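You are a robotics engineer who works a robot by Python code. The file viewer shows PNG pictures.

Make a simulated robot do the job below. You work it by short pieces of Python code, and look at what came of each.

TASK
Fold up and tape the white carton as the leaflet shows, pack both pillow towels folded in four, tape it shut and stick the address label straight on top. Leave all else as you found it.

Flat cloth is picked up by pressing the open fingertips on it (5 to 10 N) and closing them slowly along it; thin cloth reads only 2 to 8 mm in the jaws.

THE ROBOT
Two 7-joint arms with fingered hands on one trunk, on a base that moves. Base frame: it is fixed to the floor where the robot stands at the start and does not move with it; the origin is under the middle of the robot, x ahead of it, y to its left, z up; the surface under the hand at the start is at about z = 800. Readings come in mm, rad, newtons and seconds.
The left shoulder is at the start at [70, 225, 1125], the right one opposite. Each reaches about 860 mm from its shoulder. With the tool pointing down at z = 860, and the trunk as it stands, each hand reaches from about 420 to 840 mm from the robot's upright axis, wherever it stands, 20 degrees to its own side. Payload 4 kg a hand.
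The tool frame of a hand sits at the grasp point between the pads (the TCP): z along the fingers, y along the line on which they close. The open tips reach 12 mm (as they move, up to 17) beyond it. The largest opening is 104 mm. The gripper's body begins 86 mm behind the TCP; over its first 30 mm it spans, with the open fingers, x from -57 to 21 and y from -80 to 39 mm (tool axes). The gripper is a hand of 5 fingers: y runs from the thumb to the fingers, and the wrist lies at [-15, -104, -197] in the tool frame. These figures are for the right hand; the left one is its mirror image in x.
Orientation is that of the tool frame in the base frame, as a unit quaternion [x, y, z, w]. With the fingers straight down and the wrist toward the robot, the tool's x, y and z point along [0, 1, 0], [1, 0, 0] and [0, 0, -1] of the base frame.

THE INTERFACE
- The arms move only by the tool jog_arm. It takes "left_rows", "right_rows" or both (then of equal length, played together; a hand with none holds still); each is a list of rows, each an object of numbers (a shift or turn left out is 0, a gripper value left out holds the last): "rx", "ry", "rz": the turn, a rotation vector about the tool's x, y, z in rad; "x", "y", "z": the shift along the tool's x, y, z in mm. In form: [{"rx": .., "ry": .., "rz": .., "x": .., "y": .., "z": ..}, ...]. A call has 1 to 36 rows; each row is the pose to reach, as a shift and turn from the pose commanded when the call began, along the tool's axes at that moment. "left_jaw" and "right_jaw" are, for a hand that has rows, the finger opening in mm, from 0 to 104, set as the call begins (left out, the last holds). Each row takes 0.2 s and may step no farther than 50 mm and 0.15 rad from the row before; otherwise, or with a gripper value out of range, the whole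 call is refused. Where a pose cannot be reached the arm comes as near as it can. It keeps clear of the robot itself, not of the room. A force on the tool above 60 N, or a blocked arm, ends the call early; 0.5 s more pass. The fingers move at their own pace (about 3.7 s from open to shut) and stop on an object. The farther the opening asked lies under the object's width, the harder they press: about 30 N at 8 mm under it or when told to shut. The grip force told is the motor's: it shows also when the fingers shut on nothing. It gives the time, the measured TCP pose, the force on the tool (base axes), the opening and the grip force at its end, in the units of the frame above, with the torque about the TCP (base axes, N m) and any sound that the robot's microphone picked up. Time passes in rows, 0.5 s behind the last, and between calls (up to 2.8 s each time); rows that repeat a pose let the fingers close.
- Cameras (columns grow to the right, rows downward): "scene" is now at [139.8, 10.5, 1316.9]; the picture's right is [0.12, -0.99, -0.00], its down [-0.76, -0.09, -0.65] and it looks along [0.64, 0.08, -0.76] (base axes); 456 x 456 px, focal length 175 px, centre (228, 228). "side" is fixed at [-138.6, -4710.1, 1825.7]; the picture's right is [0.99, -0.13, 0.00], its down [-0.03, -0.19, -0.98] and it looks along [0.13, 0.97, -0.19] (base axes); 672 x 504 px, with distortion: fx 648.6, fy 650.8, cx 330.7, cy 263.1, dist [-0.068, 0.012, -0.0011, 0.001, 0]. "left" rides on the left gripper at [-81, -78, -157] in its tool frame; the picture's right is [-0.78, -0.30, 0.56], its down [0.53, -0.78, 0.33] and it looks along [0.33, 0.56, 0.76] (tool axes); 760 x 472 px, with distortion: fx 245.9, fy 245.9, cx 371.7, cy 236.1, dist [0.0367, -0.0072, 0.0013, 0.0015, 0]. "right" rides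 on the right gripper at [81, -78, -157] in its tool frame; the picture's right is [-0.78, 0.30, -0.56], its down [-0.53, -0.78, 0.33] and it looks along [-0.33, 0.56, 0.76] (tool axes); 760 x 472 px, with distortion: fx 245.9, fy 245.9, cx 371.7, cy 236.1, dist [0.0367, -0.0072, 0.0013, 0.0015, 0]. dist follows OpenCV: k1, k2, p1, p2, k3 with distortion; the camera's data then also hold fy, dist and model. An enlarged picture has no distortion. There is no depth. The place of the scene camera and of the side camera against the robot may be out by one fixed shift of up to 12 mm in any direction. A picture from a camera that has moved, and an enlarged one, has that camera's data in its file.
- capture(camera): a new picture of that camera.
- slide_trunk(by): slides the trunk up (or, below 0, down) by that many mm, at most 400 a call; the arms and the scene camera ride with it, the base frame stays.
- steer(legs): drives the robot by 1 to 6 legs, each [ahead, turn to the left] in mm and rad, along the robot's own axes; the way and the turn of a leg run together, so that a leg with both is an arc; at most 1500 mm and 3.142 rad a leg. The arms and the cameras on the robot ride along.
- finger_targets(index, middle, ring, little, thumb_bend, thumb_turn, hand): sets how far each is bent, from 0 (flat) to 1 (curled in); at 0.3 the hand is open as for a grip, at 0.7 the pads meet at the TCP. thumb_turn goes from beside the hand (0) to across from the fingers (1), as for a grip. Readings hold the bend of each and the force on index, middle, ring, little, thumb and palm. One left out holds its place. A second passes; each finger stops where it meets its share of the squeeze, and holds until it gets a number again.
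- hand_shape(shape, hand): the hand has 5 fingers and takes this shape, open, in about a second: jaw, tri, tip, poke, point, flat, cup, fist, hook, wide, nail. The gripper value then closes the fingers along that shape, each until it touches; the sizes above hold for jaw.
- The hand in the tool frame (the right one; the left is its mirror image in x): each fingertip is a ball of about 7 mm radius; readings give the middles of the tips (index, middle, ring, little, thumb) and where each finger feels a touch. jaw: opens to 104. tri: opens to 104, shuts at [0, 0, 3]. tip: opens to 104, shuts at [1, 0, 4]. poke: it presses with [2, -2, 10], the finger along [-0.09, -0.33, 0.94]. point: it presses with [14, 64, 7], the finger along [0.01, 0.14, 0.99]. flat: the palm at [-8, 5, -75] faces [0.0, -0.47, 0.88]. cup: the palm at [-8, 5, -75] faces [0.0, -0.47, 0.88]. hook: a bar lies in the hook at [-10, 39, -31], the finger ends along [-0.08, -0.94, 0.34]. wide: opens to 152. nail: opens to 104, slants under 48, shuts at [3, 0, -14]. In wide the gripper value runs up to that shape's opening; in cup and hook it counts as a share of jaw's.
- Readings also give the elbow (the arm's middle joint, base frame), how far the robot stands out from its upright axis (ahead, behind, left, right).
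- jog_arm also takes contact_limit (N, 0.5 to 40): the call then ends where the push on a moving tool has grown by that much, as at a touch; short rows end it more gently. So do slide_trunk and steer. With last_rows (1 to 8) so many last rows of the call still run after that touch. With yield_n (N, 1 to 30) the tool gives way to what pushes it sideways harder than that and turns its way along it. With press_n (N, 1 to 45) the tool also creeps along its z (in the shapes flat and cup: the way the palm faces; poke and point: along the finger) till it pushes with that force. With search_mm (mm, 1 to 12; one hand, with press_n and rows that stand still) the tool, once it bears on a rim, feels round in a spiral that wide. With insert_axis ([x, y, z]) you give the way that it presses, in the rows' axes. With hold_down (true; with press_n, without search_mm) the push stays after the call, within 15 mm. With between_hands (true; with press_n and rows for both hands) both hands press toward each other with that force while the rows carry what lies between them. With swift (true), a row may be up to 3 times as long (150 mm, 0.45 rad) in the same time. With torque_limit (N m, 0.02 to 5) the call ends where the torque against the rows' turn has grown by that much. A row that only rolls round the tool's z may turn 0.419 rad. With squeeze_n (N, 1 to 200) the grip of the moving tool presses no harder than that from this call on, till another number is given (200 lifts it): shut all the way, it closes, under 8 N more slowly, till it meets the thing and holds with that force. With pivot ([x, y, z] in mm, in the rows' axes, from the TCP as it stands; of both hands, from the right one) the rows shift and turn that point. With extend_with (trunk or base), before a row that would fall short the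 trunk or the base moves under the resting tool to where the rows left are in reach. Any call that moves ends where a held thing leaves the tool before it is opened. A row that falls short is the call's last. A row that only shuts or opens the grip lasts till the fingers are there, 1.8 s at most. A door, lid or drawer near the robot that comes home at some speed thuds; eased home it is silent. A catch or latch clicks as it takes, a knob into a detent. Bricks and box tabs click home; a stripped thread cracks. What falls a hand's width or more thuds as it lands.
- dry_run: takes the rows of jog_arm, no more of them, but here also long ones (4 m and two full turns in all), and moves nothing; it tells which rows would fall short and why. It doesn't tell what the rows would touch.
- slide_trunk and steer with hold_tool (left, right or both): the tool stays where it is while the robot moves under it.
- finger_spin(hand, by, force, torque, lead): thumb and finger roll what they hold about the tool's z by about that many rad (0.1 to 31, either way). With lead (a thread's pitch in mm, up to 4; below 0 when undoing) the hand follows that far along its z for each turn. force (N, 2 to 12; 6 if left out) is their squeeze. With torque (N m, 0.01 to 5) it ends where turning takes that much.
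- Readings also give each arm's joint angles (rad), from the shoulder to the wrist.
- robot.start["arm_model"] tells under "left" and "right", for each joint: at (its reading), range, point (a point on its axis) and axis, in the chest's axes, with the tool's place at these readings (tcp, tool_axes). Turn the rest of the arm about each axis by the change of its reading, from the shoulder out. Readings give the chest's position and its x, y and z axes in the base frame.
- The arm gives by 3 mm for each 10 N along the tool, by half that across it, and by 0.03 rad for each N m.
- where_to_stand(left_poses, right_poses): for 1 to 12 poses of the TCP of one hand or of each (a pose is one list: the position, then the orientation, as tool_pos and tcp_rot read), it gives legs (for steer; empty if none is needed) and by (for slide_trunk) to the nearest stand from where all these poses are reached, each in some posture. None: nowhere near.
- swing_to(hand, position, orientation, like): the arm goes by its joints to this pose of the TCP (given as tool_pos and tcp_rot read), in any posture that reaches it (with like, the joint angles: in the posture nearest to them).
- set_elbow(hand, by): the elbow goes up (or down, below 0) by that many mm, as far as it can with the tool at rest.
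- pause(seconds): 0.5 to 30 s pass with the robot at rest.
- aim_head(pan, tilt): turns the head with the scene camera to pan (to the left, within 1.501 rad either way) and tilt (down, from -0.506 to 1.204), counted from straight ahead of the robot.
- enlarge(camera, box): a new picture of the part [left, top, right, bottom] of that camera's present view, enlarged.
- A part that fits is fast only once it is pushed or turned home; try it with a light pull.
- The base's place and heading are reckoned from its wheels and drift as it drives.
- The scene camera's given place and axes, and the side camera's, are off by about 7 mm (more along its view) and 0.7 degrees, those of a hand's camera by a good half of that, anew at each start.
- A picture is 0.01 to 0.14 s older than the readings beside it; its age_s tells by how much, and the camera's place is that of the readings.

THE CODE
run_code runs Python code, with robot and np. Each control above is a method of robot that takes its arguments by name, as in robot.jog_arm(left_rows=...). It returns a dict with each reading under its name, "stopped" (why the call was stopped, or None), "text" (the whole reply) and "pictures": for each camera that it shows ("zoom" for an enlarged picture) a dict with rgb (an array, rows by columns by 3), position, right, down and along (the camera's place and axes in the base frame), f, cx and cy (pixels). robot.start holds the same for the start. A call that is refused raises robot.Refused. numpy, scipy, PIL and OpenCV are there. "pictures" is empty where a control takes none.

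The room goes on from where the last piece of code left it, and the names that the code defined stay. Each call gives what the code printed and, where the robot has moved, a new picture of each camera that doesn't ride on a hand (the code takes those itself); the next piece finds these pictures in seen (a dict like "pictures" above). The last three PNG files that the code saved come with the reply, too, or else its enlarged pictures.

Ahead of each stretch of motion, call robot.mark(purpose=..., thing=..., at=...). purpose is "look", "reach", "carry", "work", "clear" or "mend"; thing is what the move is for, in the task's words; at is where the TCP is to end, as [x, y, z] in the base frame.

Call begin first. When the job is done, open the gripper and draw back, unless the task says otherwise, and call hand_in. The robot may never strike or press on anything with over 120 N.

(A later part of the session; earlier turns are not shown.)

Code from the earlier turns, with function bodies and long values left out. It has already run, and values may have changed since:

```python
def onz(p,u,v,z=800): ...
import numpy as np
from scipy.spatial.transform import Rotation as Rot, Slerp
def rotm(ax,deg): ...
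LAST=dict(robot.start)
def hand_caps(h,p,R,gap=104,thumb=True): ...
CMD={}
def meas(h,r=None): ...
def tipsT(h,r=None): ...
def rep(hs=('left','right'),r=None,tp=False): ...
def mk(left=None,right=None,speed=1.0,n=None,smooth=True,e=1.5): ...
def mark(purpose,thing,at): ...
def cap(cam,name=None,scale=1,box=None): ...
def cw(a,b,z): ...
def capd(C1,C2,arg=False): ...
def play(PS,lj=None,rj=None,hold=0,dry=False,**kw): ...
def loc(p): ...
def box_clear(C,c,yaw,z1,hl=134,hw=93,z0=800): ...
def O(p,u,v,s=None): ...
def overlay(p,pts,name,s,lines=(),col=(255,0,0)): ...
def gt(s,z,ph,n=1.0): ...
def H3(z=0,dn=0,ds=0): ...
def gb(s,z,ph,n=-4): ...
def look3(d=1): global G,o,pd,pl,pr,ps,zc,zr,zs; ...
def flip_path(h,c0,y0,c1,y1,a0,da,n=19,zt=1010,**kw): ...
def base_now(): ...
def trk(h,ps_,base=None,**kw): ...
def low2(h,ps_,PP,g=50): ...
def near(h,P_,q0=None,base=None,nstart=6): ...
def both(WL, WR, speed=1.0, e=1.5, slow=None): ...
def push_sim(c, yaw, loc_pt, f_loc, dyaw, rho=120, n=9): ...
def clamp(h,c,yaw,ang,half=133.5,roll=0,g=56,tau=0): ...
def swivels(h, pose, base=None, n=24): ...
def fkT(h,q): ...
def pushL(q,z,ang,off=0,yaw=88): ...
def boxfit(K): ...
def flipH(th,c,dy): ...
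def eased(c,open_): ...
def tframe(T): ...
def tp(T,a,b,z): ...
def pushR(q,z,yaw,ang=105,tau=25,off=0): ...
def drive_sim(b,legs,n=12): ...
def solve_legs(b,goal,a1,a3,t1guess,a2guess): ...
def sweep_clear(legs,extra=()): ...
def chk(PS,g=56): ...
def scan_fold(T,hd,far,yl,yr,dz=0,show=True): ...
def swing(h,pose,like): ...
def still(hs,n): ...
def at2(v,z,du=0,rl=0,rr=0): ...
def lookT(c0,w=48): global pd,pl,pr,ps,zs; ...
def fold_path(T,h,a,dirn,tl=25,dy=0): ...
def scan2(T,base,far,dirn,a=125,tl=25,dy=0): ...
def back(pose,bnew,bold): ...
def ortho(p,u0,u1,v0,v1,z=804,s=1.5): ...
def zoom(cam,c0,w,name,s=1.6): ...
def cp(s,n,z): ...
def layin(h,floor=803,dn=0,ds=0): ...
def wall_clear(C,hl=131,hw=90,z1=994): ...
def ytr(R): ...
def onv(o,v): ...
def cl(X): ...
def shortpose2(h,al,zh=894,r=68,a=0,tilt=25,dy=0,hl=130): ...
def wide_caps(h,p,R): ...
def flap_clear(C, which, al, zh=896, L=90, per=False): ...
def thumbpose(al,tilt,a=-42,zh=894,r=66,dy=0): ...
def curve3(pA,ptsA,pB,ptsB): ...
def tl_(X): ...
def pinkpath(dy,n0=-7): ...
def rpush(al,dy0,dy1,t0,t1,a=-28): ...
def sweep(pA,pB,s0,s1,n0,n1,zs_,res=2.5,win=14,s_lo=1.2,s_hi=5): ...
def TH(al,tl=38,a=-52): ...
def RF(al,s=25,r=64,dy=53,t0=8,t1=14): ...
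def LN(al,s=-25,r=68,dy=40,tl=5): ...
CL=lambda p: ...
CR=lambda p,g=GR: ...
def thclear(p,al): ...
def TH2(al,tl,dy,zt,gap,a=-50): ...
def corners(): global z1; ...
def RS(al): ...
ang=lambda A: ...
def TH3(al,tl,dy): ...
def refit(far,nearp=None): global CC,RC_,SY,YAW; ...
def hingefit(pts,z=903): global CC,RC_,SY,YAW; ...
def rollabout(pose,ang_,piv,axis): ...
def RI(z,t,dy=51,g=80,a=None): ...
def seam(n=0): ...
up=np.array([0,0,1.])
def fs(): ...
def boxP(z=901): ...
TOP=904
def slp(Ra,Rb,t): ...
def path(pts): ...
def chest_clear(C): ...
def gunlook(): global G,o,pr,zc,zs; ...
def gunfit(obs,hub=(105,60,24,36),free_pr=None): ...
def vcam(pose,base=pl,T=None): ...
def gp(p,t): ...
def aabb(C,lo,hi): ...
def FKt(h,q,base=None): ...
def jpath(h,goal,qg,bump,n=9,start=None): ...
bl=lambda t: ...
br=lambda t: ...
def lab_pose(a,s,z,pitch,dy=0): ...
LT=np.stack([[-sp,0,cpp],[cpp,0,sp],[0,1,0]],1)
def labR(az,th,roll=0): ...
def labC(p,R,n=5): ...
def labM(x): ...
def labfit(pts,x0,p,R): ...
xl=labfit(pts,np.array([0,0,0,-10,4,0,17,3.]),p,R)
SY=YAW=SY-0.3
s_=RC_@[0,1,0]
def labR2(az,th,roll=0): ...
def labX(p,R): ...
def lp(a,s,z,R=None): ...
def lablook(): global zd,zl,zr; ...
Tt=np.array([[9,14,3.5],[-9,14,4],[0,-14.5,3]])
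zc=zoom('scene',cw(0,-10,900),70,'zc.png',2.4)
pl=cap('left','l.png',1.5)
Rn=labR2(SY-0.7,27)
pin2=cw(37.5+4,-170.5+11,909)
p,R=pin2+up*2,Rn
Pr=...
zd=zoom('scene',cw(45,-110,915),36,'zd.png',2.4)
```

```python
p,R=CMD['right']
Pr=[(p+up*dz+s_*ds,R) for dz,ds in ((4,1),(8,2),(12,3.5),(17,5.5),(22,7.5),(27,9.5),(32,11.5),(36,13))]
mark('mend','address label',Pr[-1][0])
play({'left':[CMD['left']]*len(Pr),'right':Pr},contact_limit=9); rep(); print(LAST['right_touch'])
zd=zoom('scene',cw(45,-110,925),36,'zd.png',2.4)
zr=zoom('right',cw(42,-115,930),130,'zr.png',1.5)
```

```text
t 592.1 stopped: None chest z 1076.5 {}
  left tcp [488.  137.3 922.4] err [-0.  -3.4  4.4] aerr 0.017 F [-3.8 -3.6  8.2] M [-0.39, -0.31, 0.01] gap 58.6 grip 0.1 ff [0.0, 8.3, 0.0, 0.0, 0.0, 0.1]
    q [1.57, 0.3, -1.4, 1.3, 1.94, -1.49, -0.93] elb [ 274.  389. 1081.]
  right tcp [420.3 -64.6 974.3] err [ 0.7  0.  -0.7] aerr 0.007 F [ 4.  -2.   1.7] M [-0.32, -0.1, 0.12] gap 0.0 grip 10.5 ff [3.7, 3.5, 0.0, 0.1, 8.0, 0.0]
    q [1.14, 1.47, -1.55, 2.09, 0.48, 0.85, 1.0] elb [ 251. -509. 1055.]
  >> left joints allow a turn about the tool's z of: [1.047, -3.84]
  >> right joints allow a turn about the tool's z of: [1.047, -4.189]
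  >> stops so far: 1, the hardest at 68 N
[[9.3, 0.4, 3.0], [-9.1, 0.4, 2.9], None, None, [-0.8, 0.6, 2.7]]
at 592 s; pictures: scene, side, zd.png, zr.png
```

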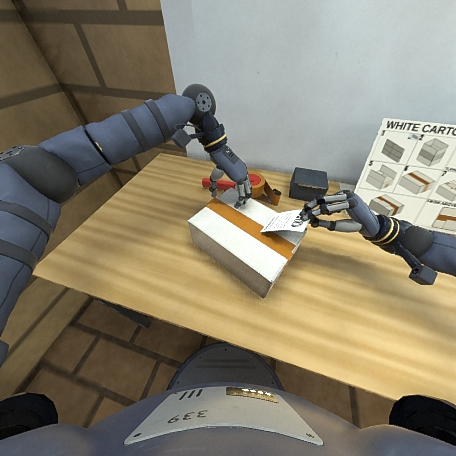

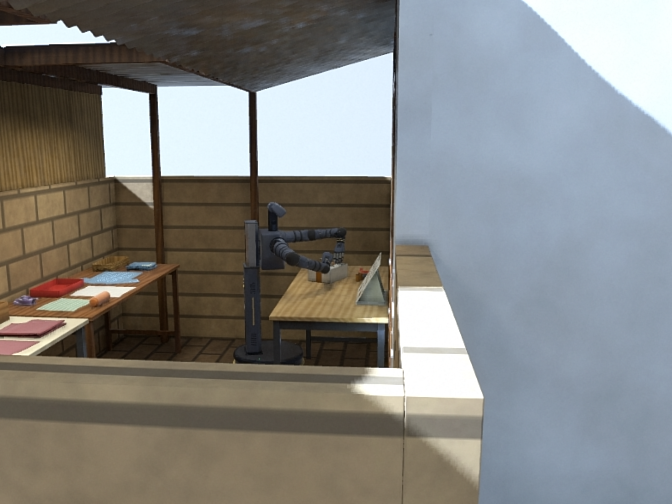

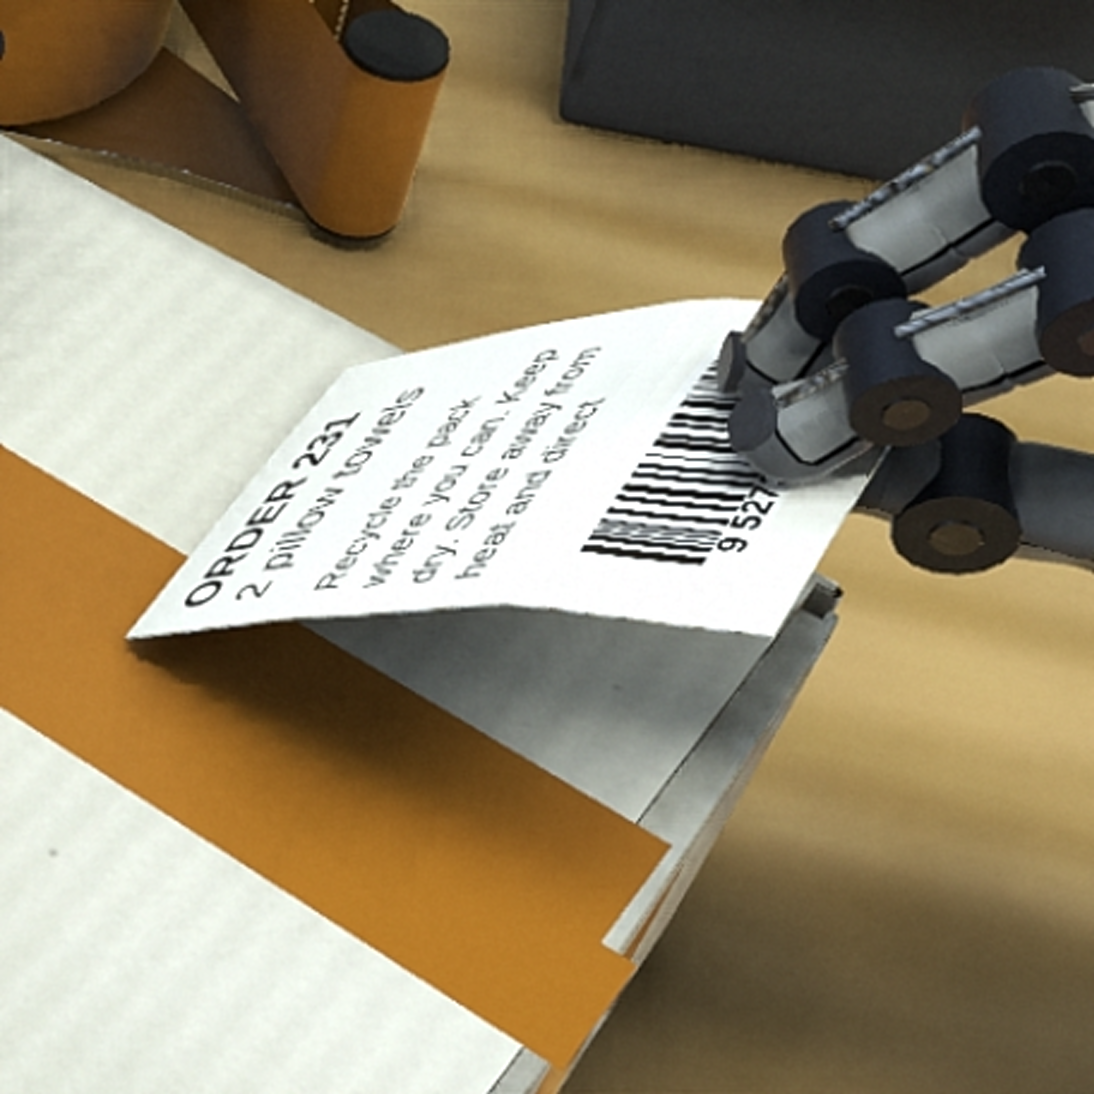

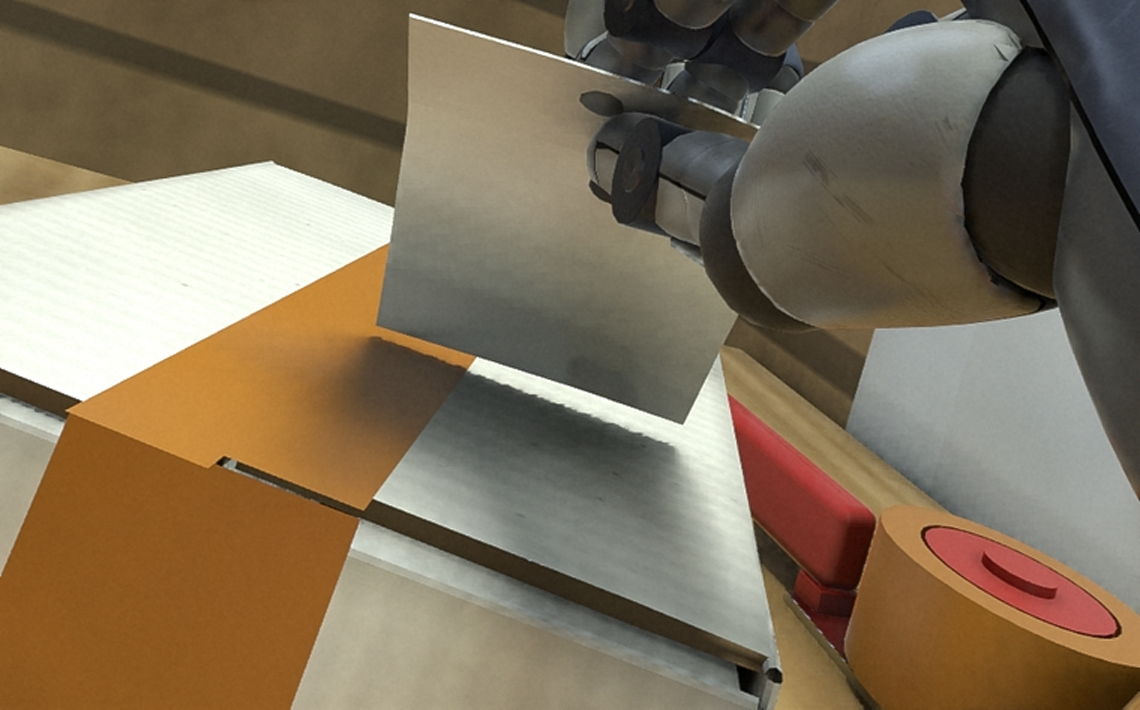

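```python
p,R=meas('right')
pts={'NL':[(zr,410,14),(zd,771,636)],'H1L':[(zr,409,100),(zd,503,605)],'FL':[(zr,377,325),(zd,126,639)],'FR':[(zr,683,424),(zd,345,368)],'H1R':[(zd,690,299)]}
xl=labfit(pts,xl,p,R); print([loc(x).round(1).tolist() for x in labX(p,R)])
zc=zoom('scene',cw(0,-10,900),70,'zc.png',2.4); pl=cap('left','l.png',1.5)
```

```text
[ -2.    1.2   4.  -12.    7.4   3.9  18.4   3.3] 1.9
[[-3.8, -148.8, 981.0], [71.7, -146.7, 983.9], [-4.1, -114.1, 964.6], [71.4, -112.0, 967.5], [-3.8, -86.3, 938.0], [71.7, -84.2, 941.0], [-3.5, -60.2, 909.9], [72.0, -58.1, 912.9]]
at 592 s; pictures: zc.png, l.png
```

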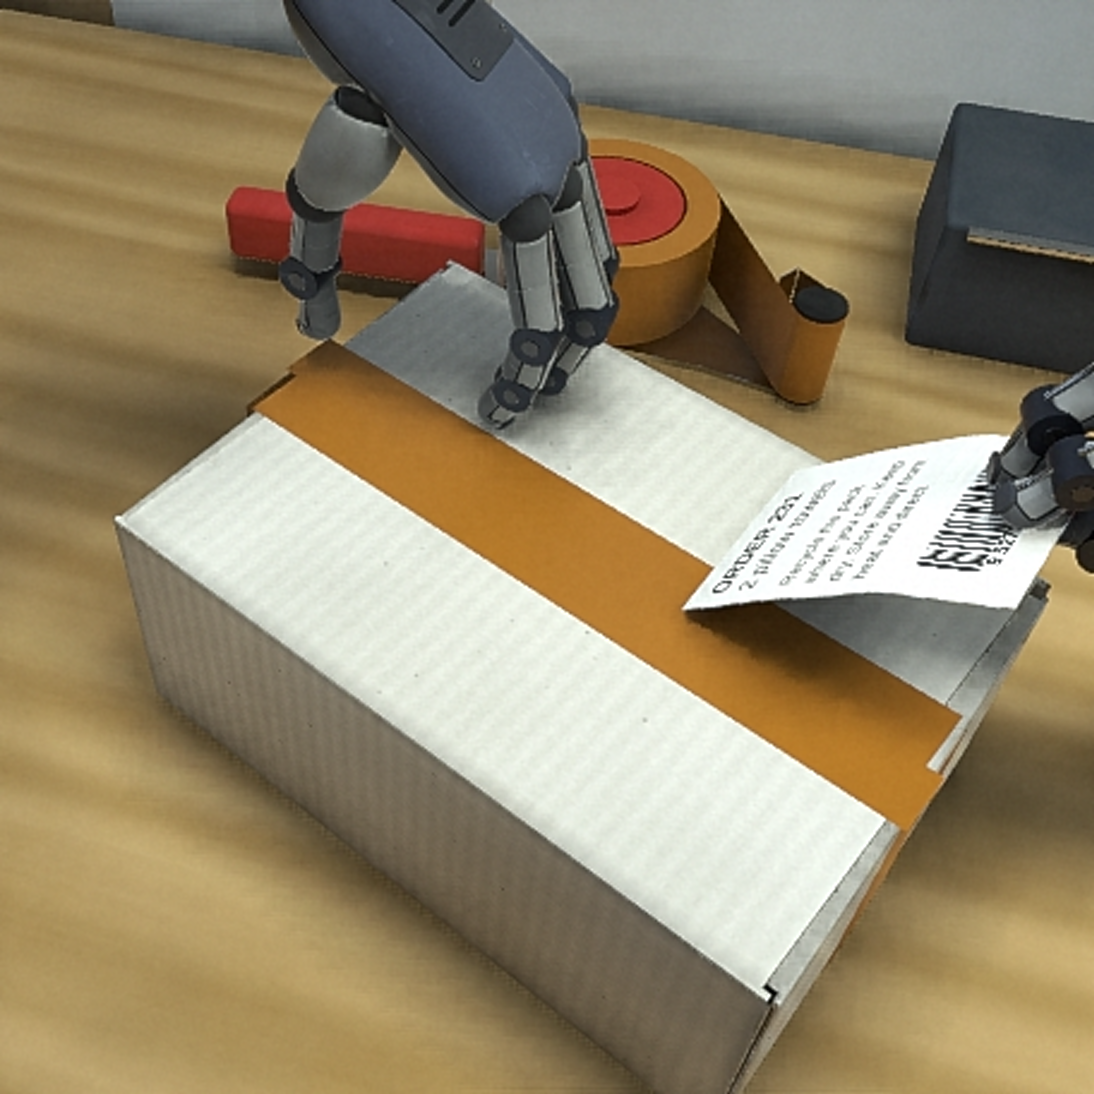

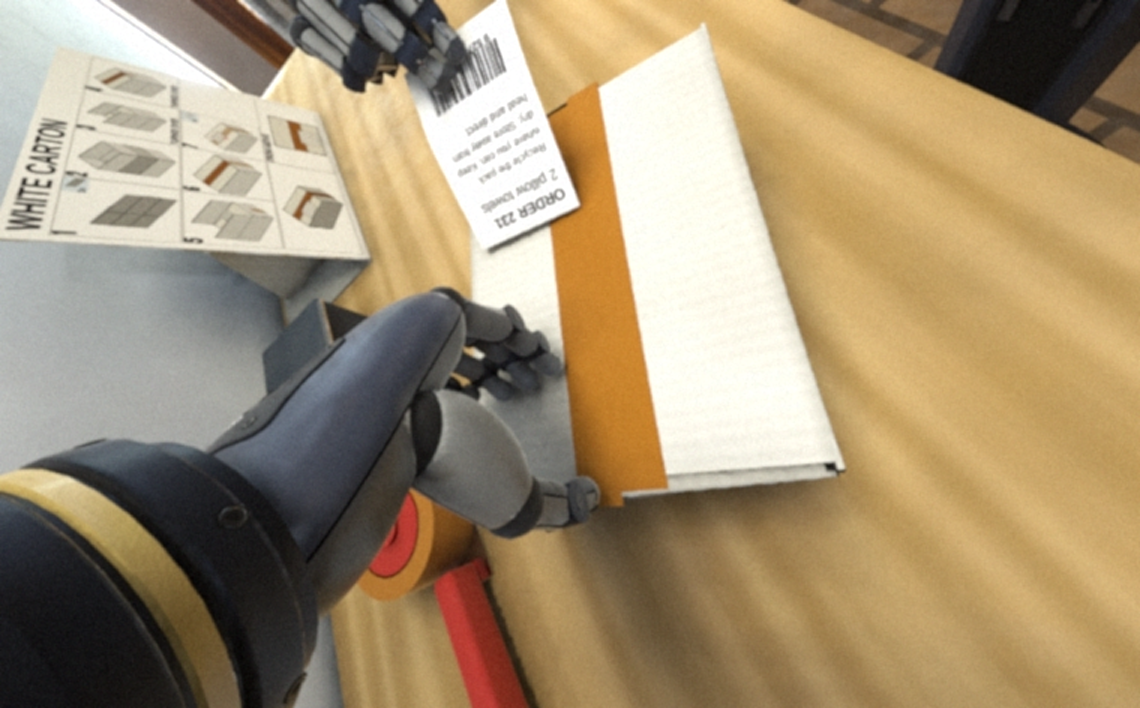

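```python
def refit(q,us):
    X=np.array([loc(onz(*O(q,*u),903))[:2] for u in us]); print(X.round(1).tolist())  # NL,NR,FR,FL
    d=(X[0]-X[1])+(X[3]-X[2]); return X.mean(0),np.degrees(np.arctan2(-d[0],d[1]))
c_,dy=refit(zc,((115,520),(770,998),(1047,582),(450,262))); print(c_,dy)
CC=cw(c_[0]-0.5,c_[1]-1,0)[:2]; SY=YAW=SY+dy; RC_=rotm('z',SY-90); a_=RC_@[1,0,0]; s_=RC_@[0,1,0]
TG=np.array([cw(45+da,ds,TOP+.5) for da,ds in ((-38,-57.5),(38,-57.5),(38,57.5),(-38,57.5))])
Rl=Rot.from_rotvec(np.radians(xl[:3])).as_matrix(); LT2=LT@Rl
R1=labR2(SY,26); e_=labX(np.zeros(3),R1)[6:].mean(0); print('free edge rel. TCP',(RC_.T@e_).round(1),np.round(ytr(R1)))
T1=(cw(44,55,TOP+14)-e_,R1); print(loc(T1[0]))
p,R=CMD['right']
WR=[(p+up*9+s_*8,slp(R,R1,.2)),(p*.5+T1[0]*.5+up*10,slp(R,R1,.6)),T1]
pl_,Rl_=CMD['left']
WL=[(pl_+up*18,Rl_),lp(45,75,45),lp(45,80,50)]
PS=both(WL,WR,0.5); print(len(PS['left']))
low=[round(labX(*x)[:,2].min()) for x in PS['right']]; cl2=[round(capd([(a,b,1) for a,b in labX(*x).reshape(-1,2,3)]+hand_caps('right',*x,0),hand_caps('left',*y,58))) for x,y in zip(PS['right'],PS['left'])]; print(low,cl2)
if min(low)>908 and min(cl2)>15:
    mark('mend','address label',T1[0]); play(PS); rep()
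    p,R=meas('right'); P=labX(p,R); L=[(i,i+2) for i in range(6)]+[(0,1),(6,7)]
    PA=np.vstack([P,TG]); LA=L+[(8,9),(9,10),(10,11),(11,8)]
    zl=zoom('left',cw(45,0,930),150,None,1.5); overlay(zl,PA,'zl.png',1.5,LA)
    zr=zoom('right',P.mean(0),150,None,1.5); overlay(zr,PA,'zr.png',1.5,LA)
    zd=zoom('scene',cw(45,0,930),42,None,2.4); overlay(zd,PA,'zd.png',2.4,LA)
```

```text
[[-88.0, 111.6], [-93.0, -148.1], [91.2, -145.6], [97.1, 113.8]]
[  1.8 -17.1] -1.2009400260129532
free edge rel. TCP [ -8.1  79.  -63.6] [61. 65. 30.]
[ 52.1 -24.  981.6]
7
[914, 921, 923, 924, 923, 920, 918] [76, 71, 65, 58, 49, 40, 36]
t 594.5 stopped: None chest z 1076.7 {}
  left tcp [497.3 152.5 970.8] err [ 0.6 -0.8 -0.7] aerr 0.003 F [-1.8 -1.8 -1.1] M [0.17, -0.28, -0.04] gap 57.9 grip 0.1 ff [0.0, 0.1, 0.0, 0.1, 0.0, 0.1]
    q [1.65, 0.28, -1.35, 1.2, 1.98, -1.6, -0.95] elb [ 276.  383. 1106.]
  right tcp [467.2  19.4 981.4] err [-0.2  0.2 -0.2] aerr 0.005 F [ 3.9 -1.9  0.4] M [-0.15, 0.01, 0.14] gap 0.0 grip 10.0 ff [3.7, 3.6, 0.0, 0.0, 7.9, 0.0]
    q [1.21, 1.21, -1.54, 2.0, 0.64, 0.63, 0.91] elb [ 320. -463. 1029.]
  >> left joints allow a turn about the tool's z of: [0.698, -3.665]
  >> right joints allow a turn about the tool's z of: [0.524, -5.061]
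  >> stops so far: 1, the hardest at 68 N
at 595 s; pictures: scene, side, zl.png, zr.png, zd.png
```

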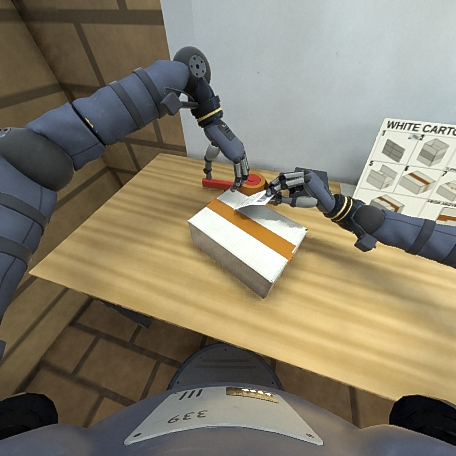

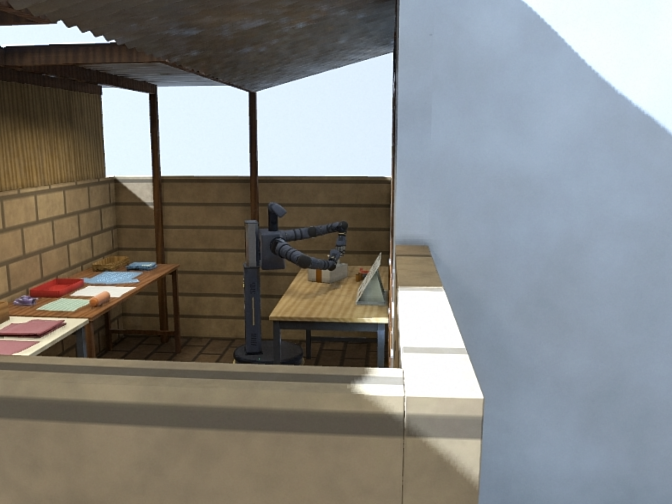

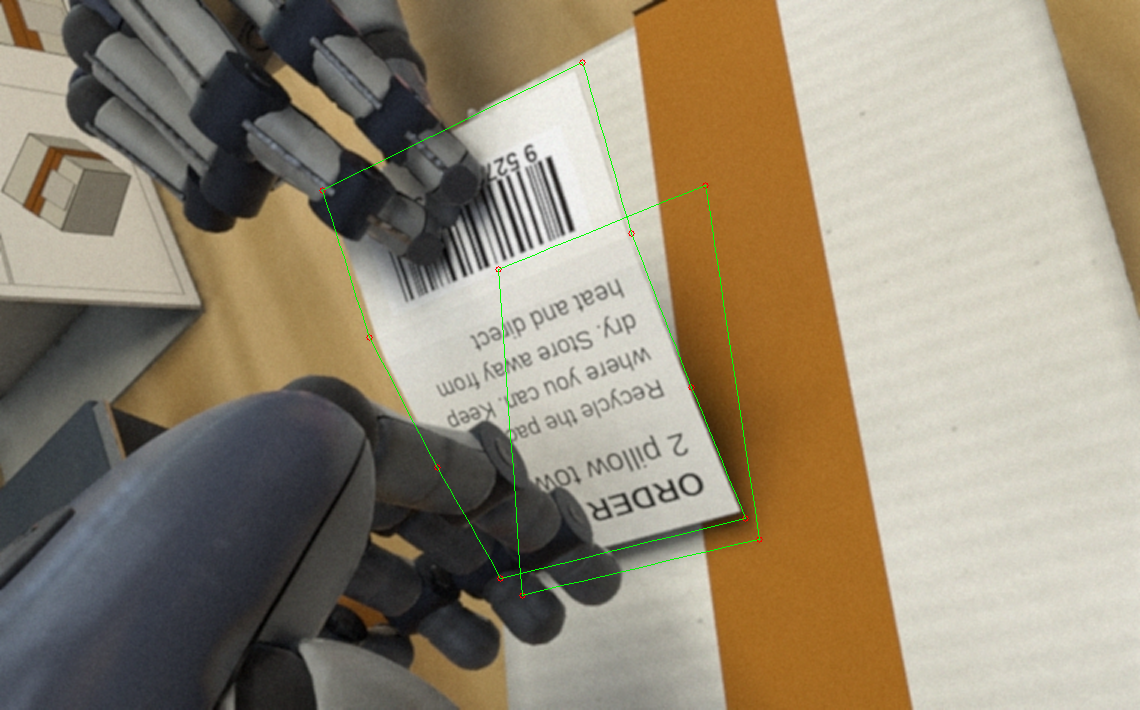

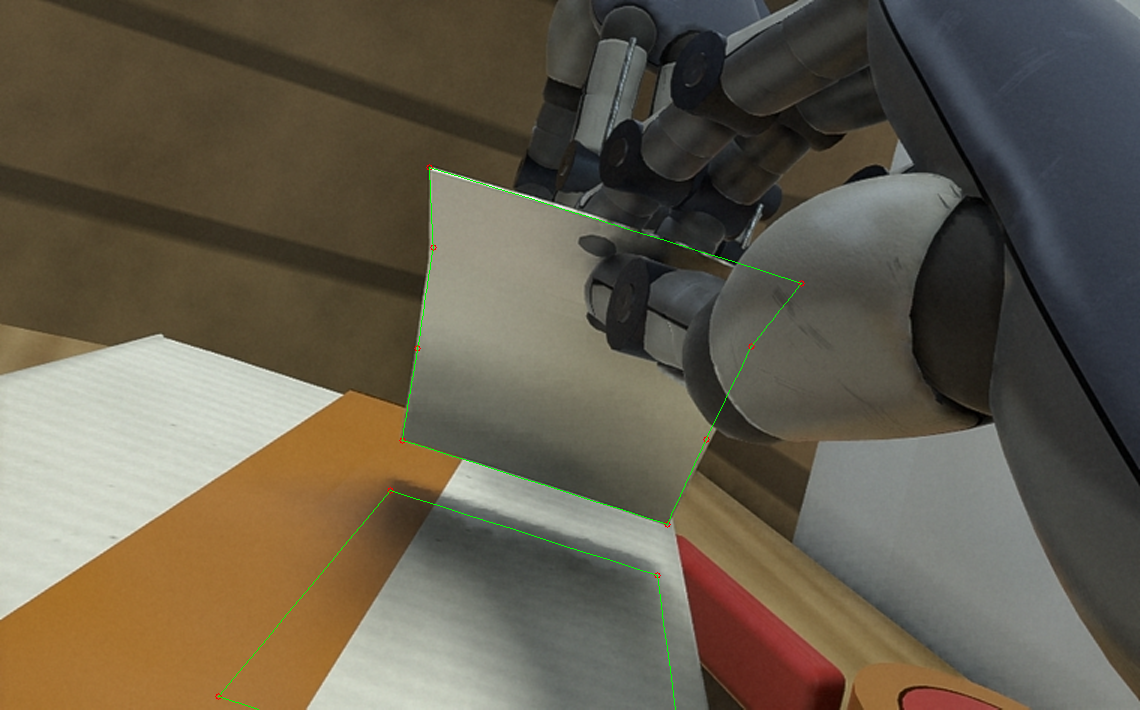

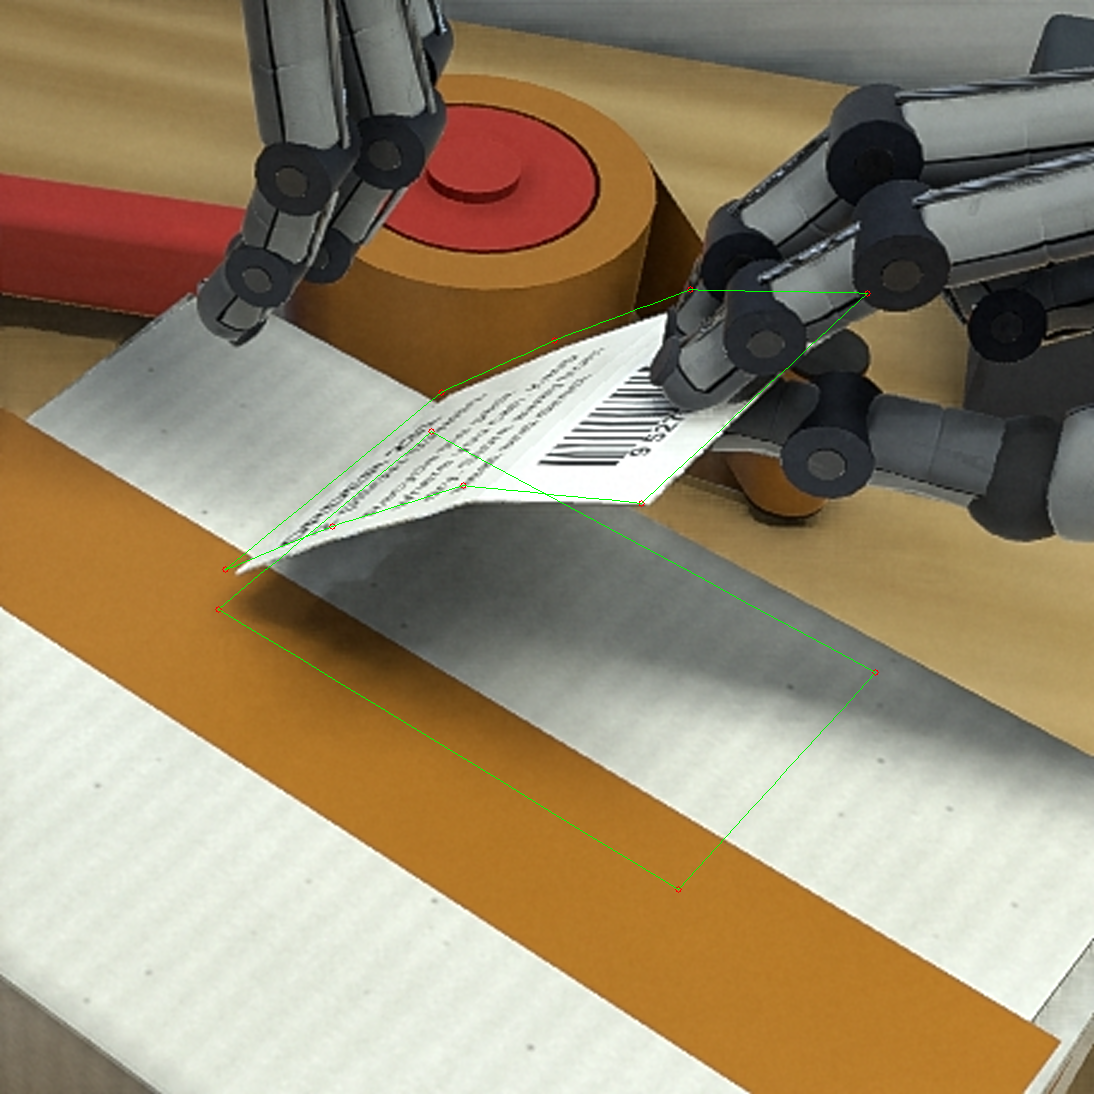

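```python
p,R=CMD['right']; Rf=labR2(SY,29.5)
WR=[(p+s_*ds-up*dz,slp(R,Rf,t)) for ds,dz,t in ((2,7,0),(2,13,0),(0,18,.15),(-3,24,.35),(-5.5,30,.6),(-7.5,36,.85),(-8.5,40,1),(-9,41.5,1))]
cb=round(box_clear(hand_caps('right',*WR[-1],0),CC,SY,TOP,132,93)); ch=round(capd(hand_caps('right',*WR[-1],0),hand_caps('left',*lp(45,37,0),58))); print(cb,ch,loc(WR[-1][0]))
if cb>6 and ch>12:
    Pl=mk([lp(45,62,44),lp(45,39,24)],n=len(WR))['left']
    mark('mend','address label',WR[-1][0])
    play({'left':Pl,'right':WR}); 
    zd=zoom('scene',cw(45,0,920),42,None,2.4); zl=zoom('left',cw(45,5,910),150,None,1.5)
    rep(); lablook()
```

```text
11 24 [ 52.1 -33.  940.1]
t 596.4 stopped: None chest z 1077.5 {}
  left tcp [480.7 115.5 945.4] err [ 0.8 -0.4 -0.1] aerr 0.003 F [-1.3  0.5  0.3] M [-0.02, -0.12, 0.26] gap 57.9 grip 0.0 ff [0.1, 0.0, 0.0, 0.0, 0.0, 0.0]
    q [1.61, 0.26, -1.38, 1.31, 1.95, -1.51, -0.85] elb [ 281.  378. 1094.]
  right tcp [463.2  11.  939.4] err [-0.5  0.  -0.7] aerr 0.005 F [ 5.  -0.7  1.9] M [-0.3, 0.07, 0.48] gap 0.0 grip 10.0 ff [4.1, 4.0, 0.0, 0.1, 8.1, 0.0]
    q [1.16, 1.21, -1.58, 1.97, 0.59, 0.65, 0.91] elb [ 316. -464. 1023.]
  >> left joints allow a turn about the tool's z of: [1.047, -3.491]
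  >> right joints allow a turn about the tool's z of: [0.524, -4.887]
  >> stops so far: 1, the hardest at 68 N
at 596 s; pictures: scene, side, zl.png, zr.png, zd.png
```

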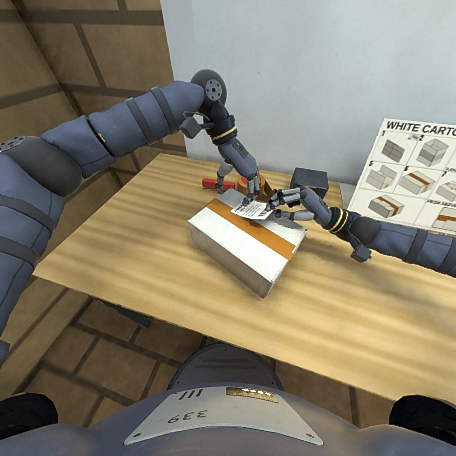

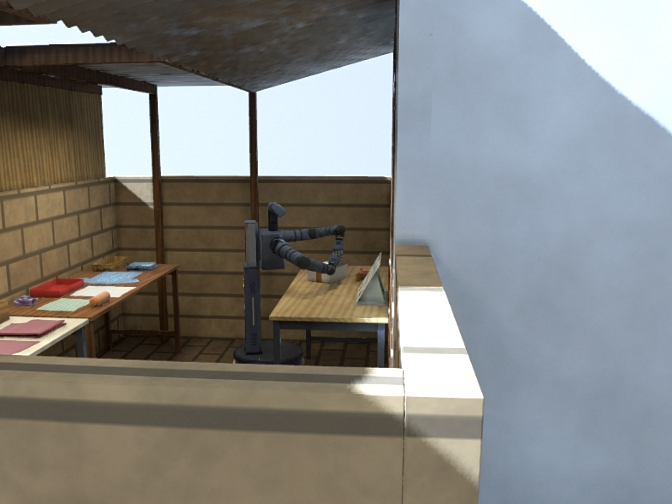

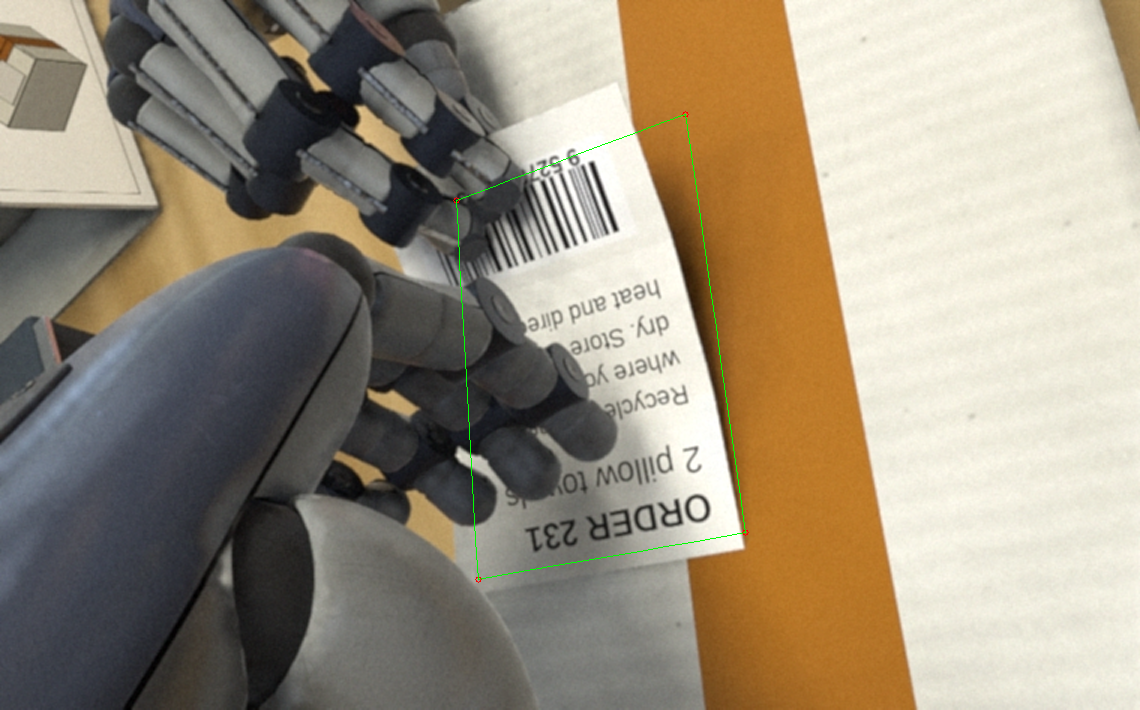

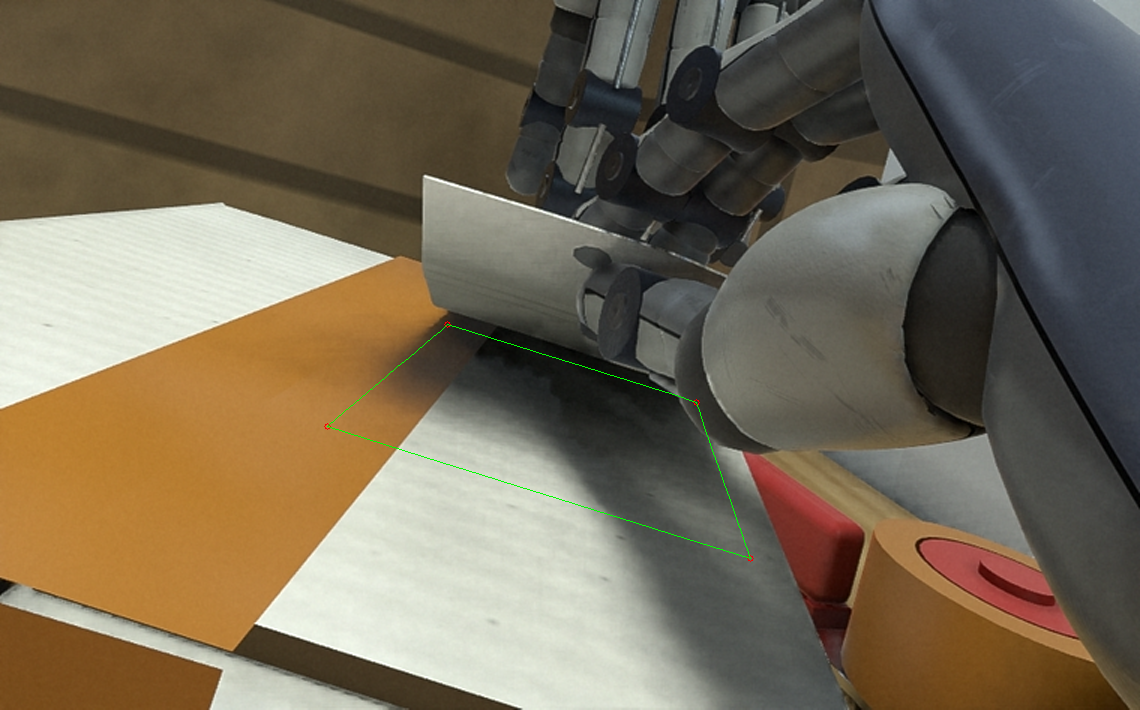

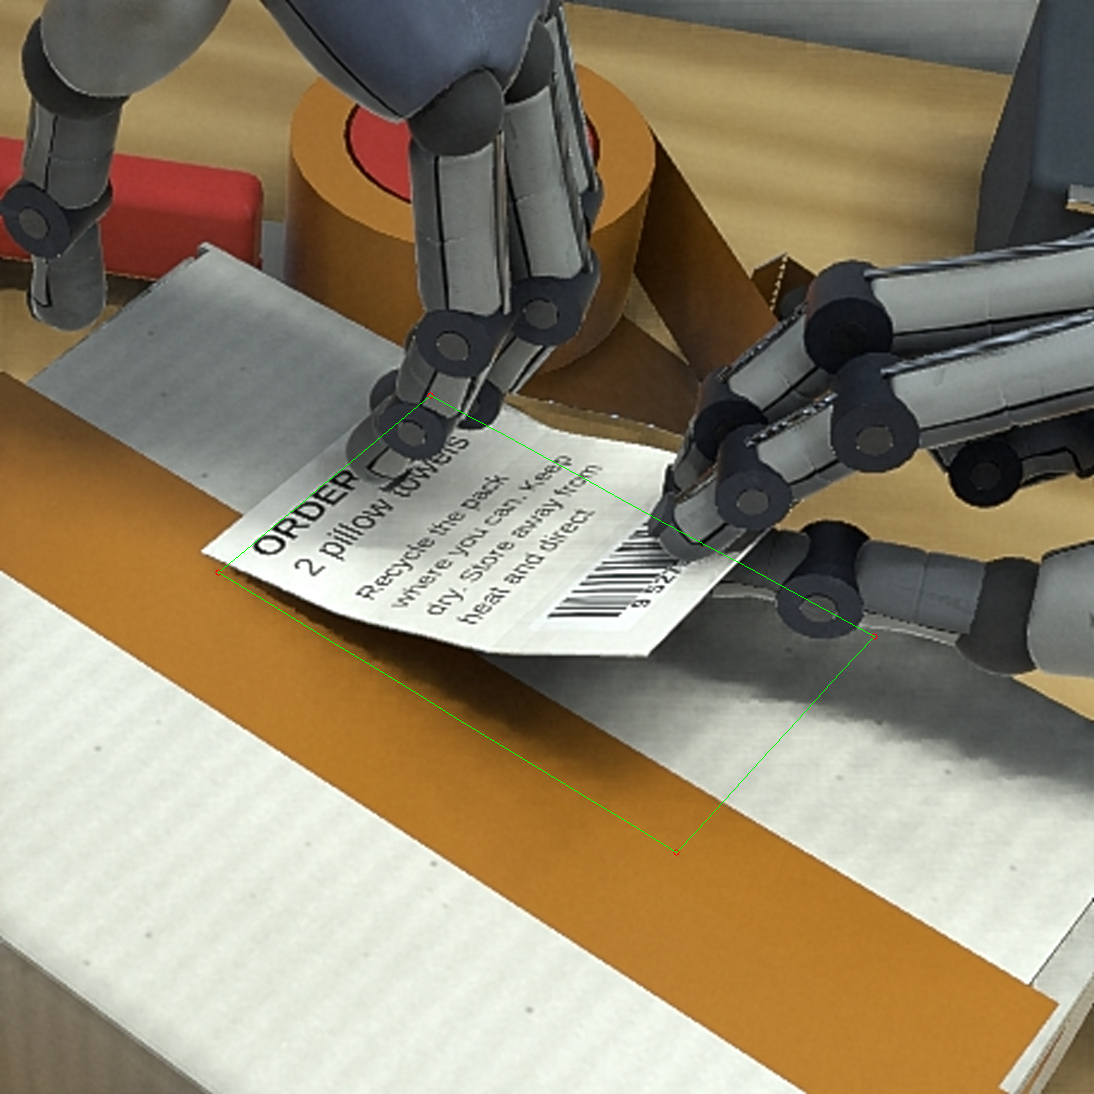

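```python
mark('work','address label',lp(45,38,0)[0])
zz=(15,7,2,-1,-3.5,-5.5,-6.5)
play({'left':[lp(45,38,z) for z in zz],'right':[CMD['right']]*len(zz)}); rep(('left',))
mark('clear','address label',CMD['right'][0])
play(still(['left','right'],5),rj=18); rep(); print(LAST['right_touch'],[loc(t).round(1).tolist() for t in tipsT('right')])
lablook()
```

```text
t 598.3 stopped: None chest z 1077.5 {}
  left tcp [480.2 112.6 921.9] err [ 0.7 -2.4  6.9] aerr 0.019 F [-3.9 -1.  12.4] M [-0.29, -0.43, 0.36] gap 57.1 grip 0.0 ff [6.6, 6.5, 0.0, 0.1, 0.0, 0.1]
    q [1.56, 0.27, -1.38, 1.33, 1.92, -1.47, -0.86] elb [ 279.  380. 1078.]
  >> left joints allow a turn about the tool's z of: [1.222, -3.665]
  >> right joints allow a turn about the tool's z of: [0.524, -4.887]
  >> stops so far: 1, the hardest at 68 N
t 600.7 stopped: None chest z 1077.5 {}
  left tcp [479.4 113.1 922.7] err [-0.1 -1.8  7.7] aerr 0.022 F [-4.5  2.7 13.5] M [-0.67, -0.53, 0.31] gap 57.0 grip 0.1 ff [0.1, 15.0, 0.1, 0.1, 0.0, 0.0]
    q [1.56, 0.28, -1.38, 1.34, 1.92, -1.46, -0.87] elb [ 279.  382. 1078.]
  right tcp [462.7  11.1 940.9] err [-1.   0.2  0.8] aerr 0.004 F [ 5.1 -0.8  1.5] M [-0.24, 0.02, 0.36] gap 15.4 grip 0.1 ff [0.0, 0.0, 0.1, 0.0, 0.0, 0.0]
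    q [1.16, 1.21, -1.58, 1.97, 0.58, 0.65, 0.91] elb [ 317. -464. 1023.]
  >> left joints allow a turn about the tool's z of: [1.222, -3.665]
  >> right joints allow a turn about the tool's z of: [0.524, -4.887]
  >> stops so far: 1, the hardest at 68 N
Traceback (most recent call last):
  File "code370", line 5, in <module>
    play(still(['left','right'],5),rj=18); rep(); print(LAST['right_touch'],[loc(t).round(1).tolist() for t in tipsT('right')])
                                                        ~~~~^^^^^^^^^^^^^^^
KeyError: 'right_touch'
at 601 s; pictures: scene, side
```

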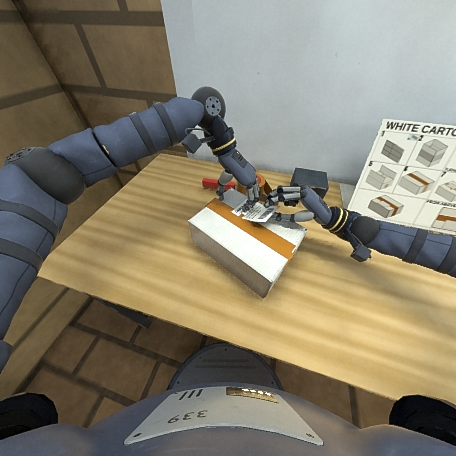

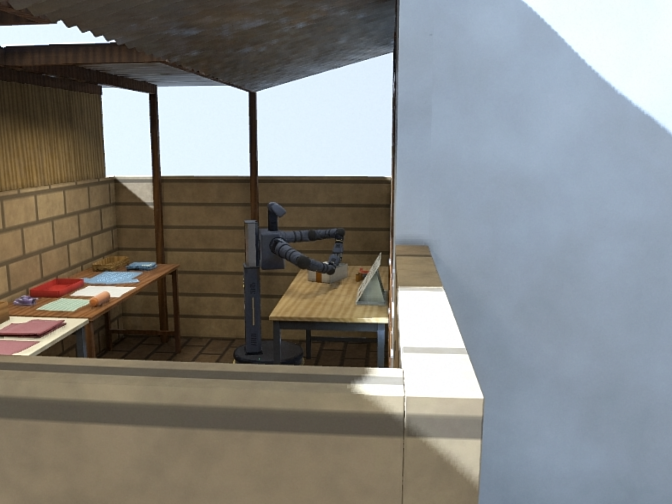

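```python
print([loc(t).round(1).tolist() for t in tipsT('right')]); lablook()
```

```text
[[42.0, -25.4, 955.5], [57.7, -18.1, 951.4], [97.1, -71.4, 952.1], [110.3, -74.5, 949.8], [48.0, -38.8, 924.7]]
at 601 s; pictures: zl.png, zr.png, zd.png
```

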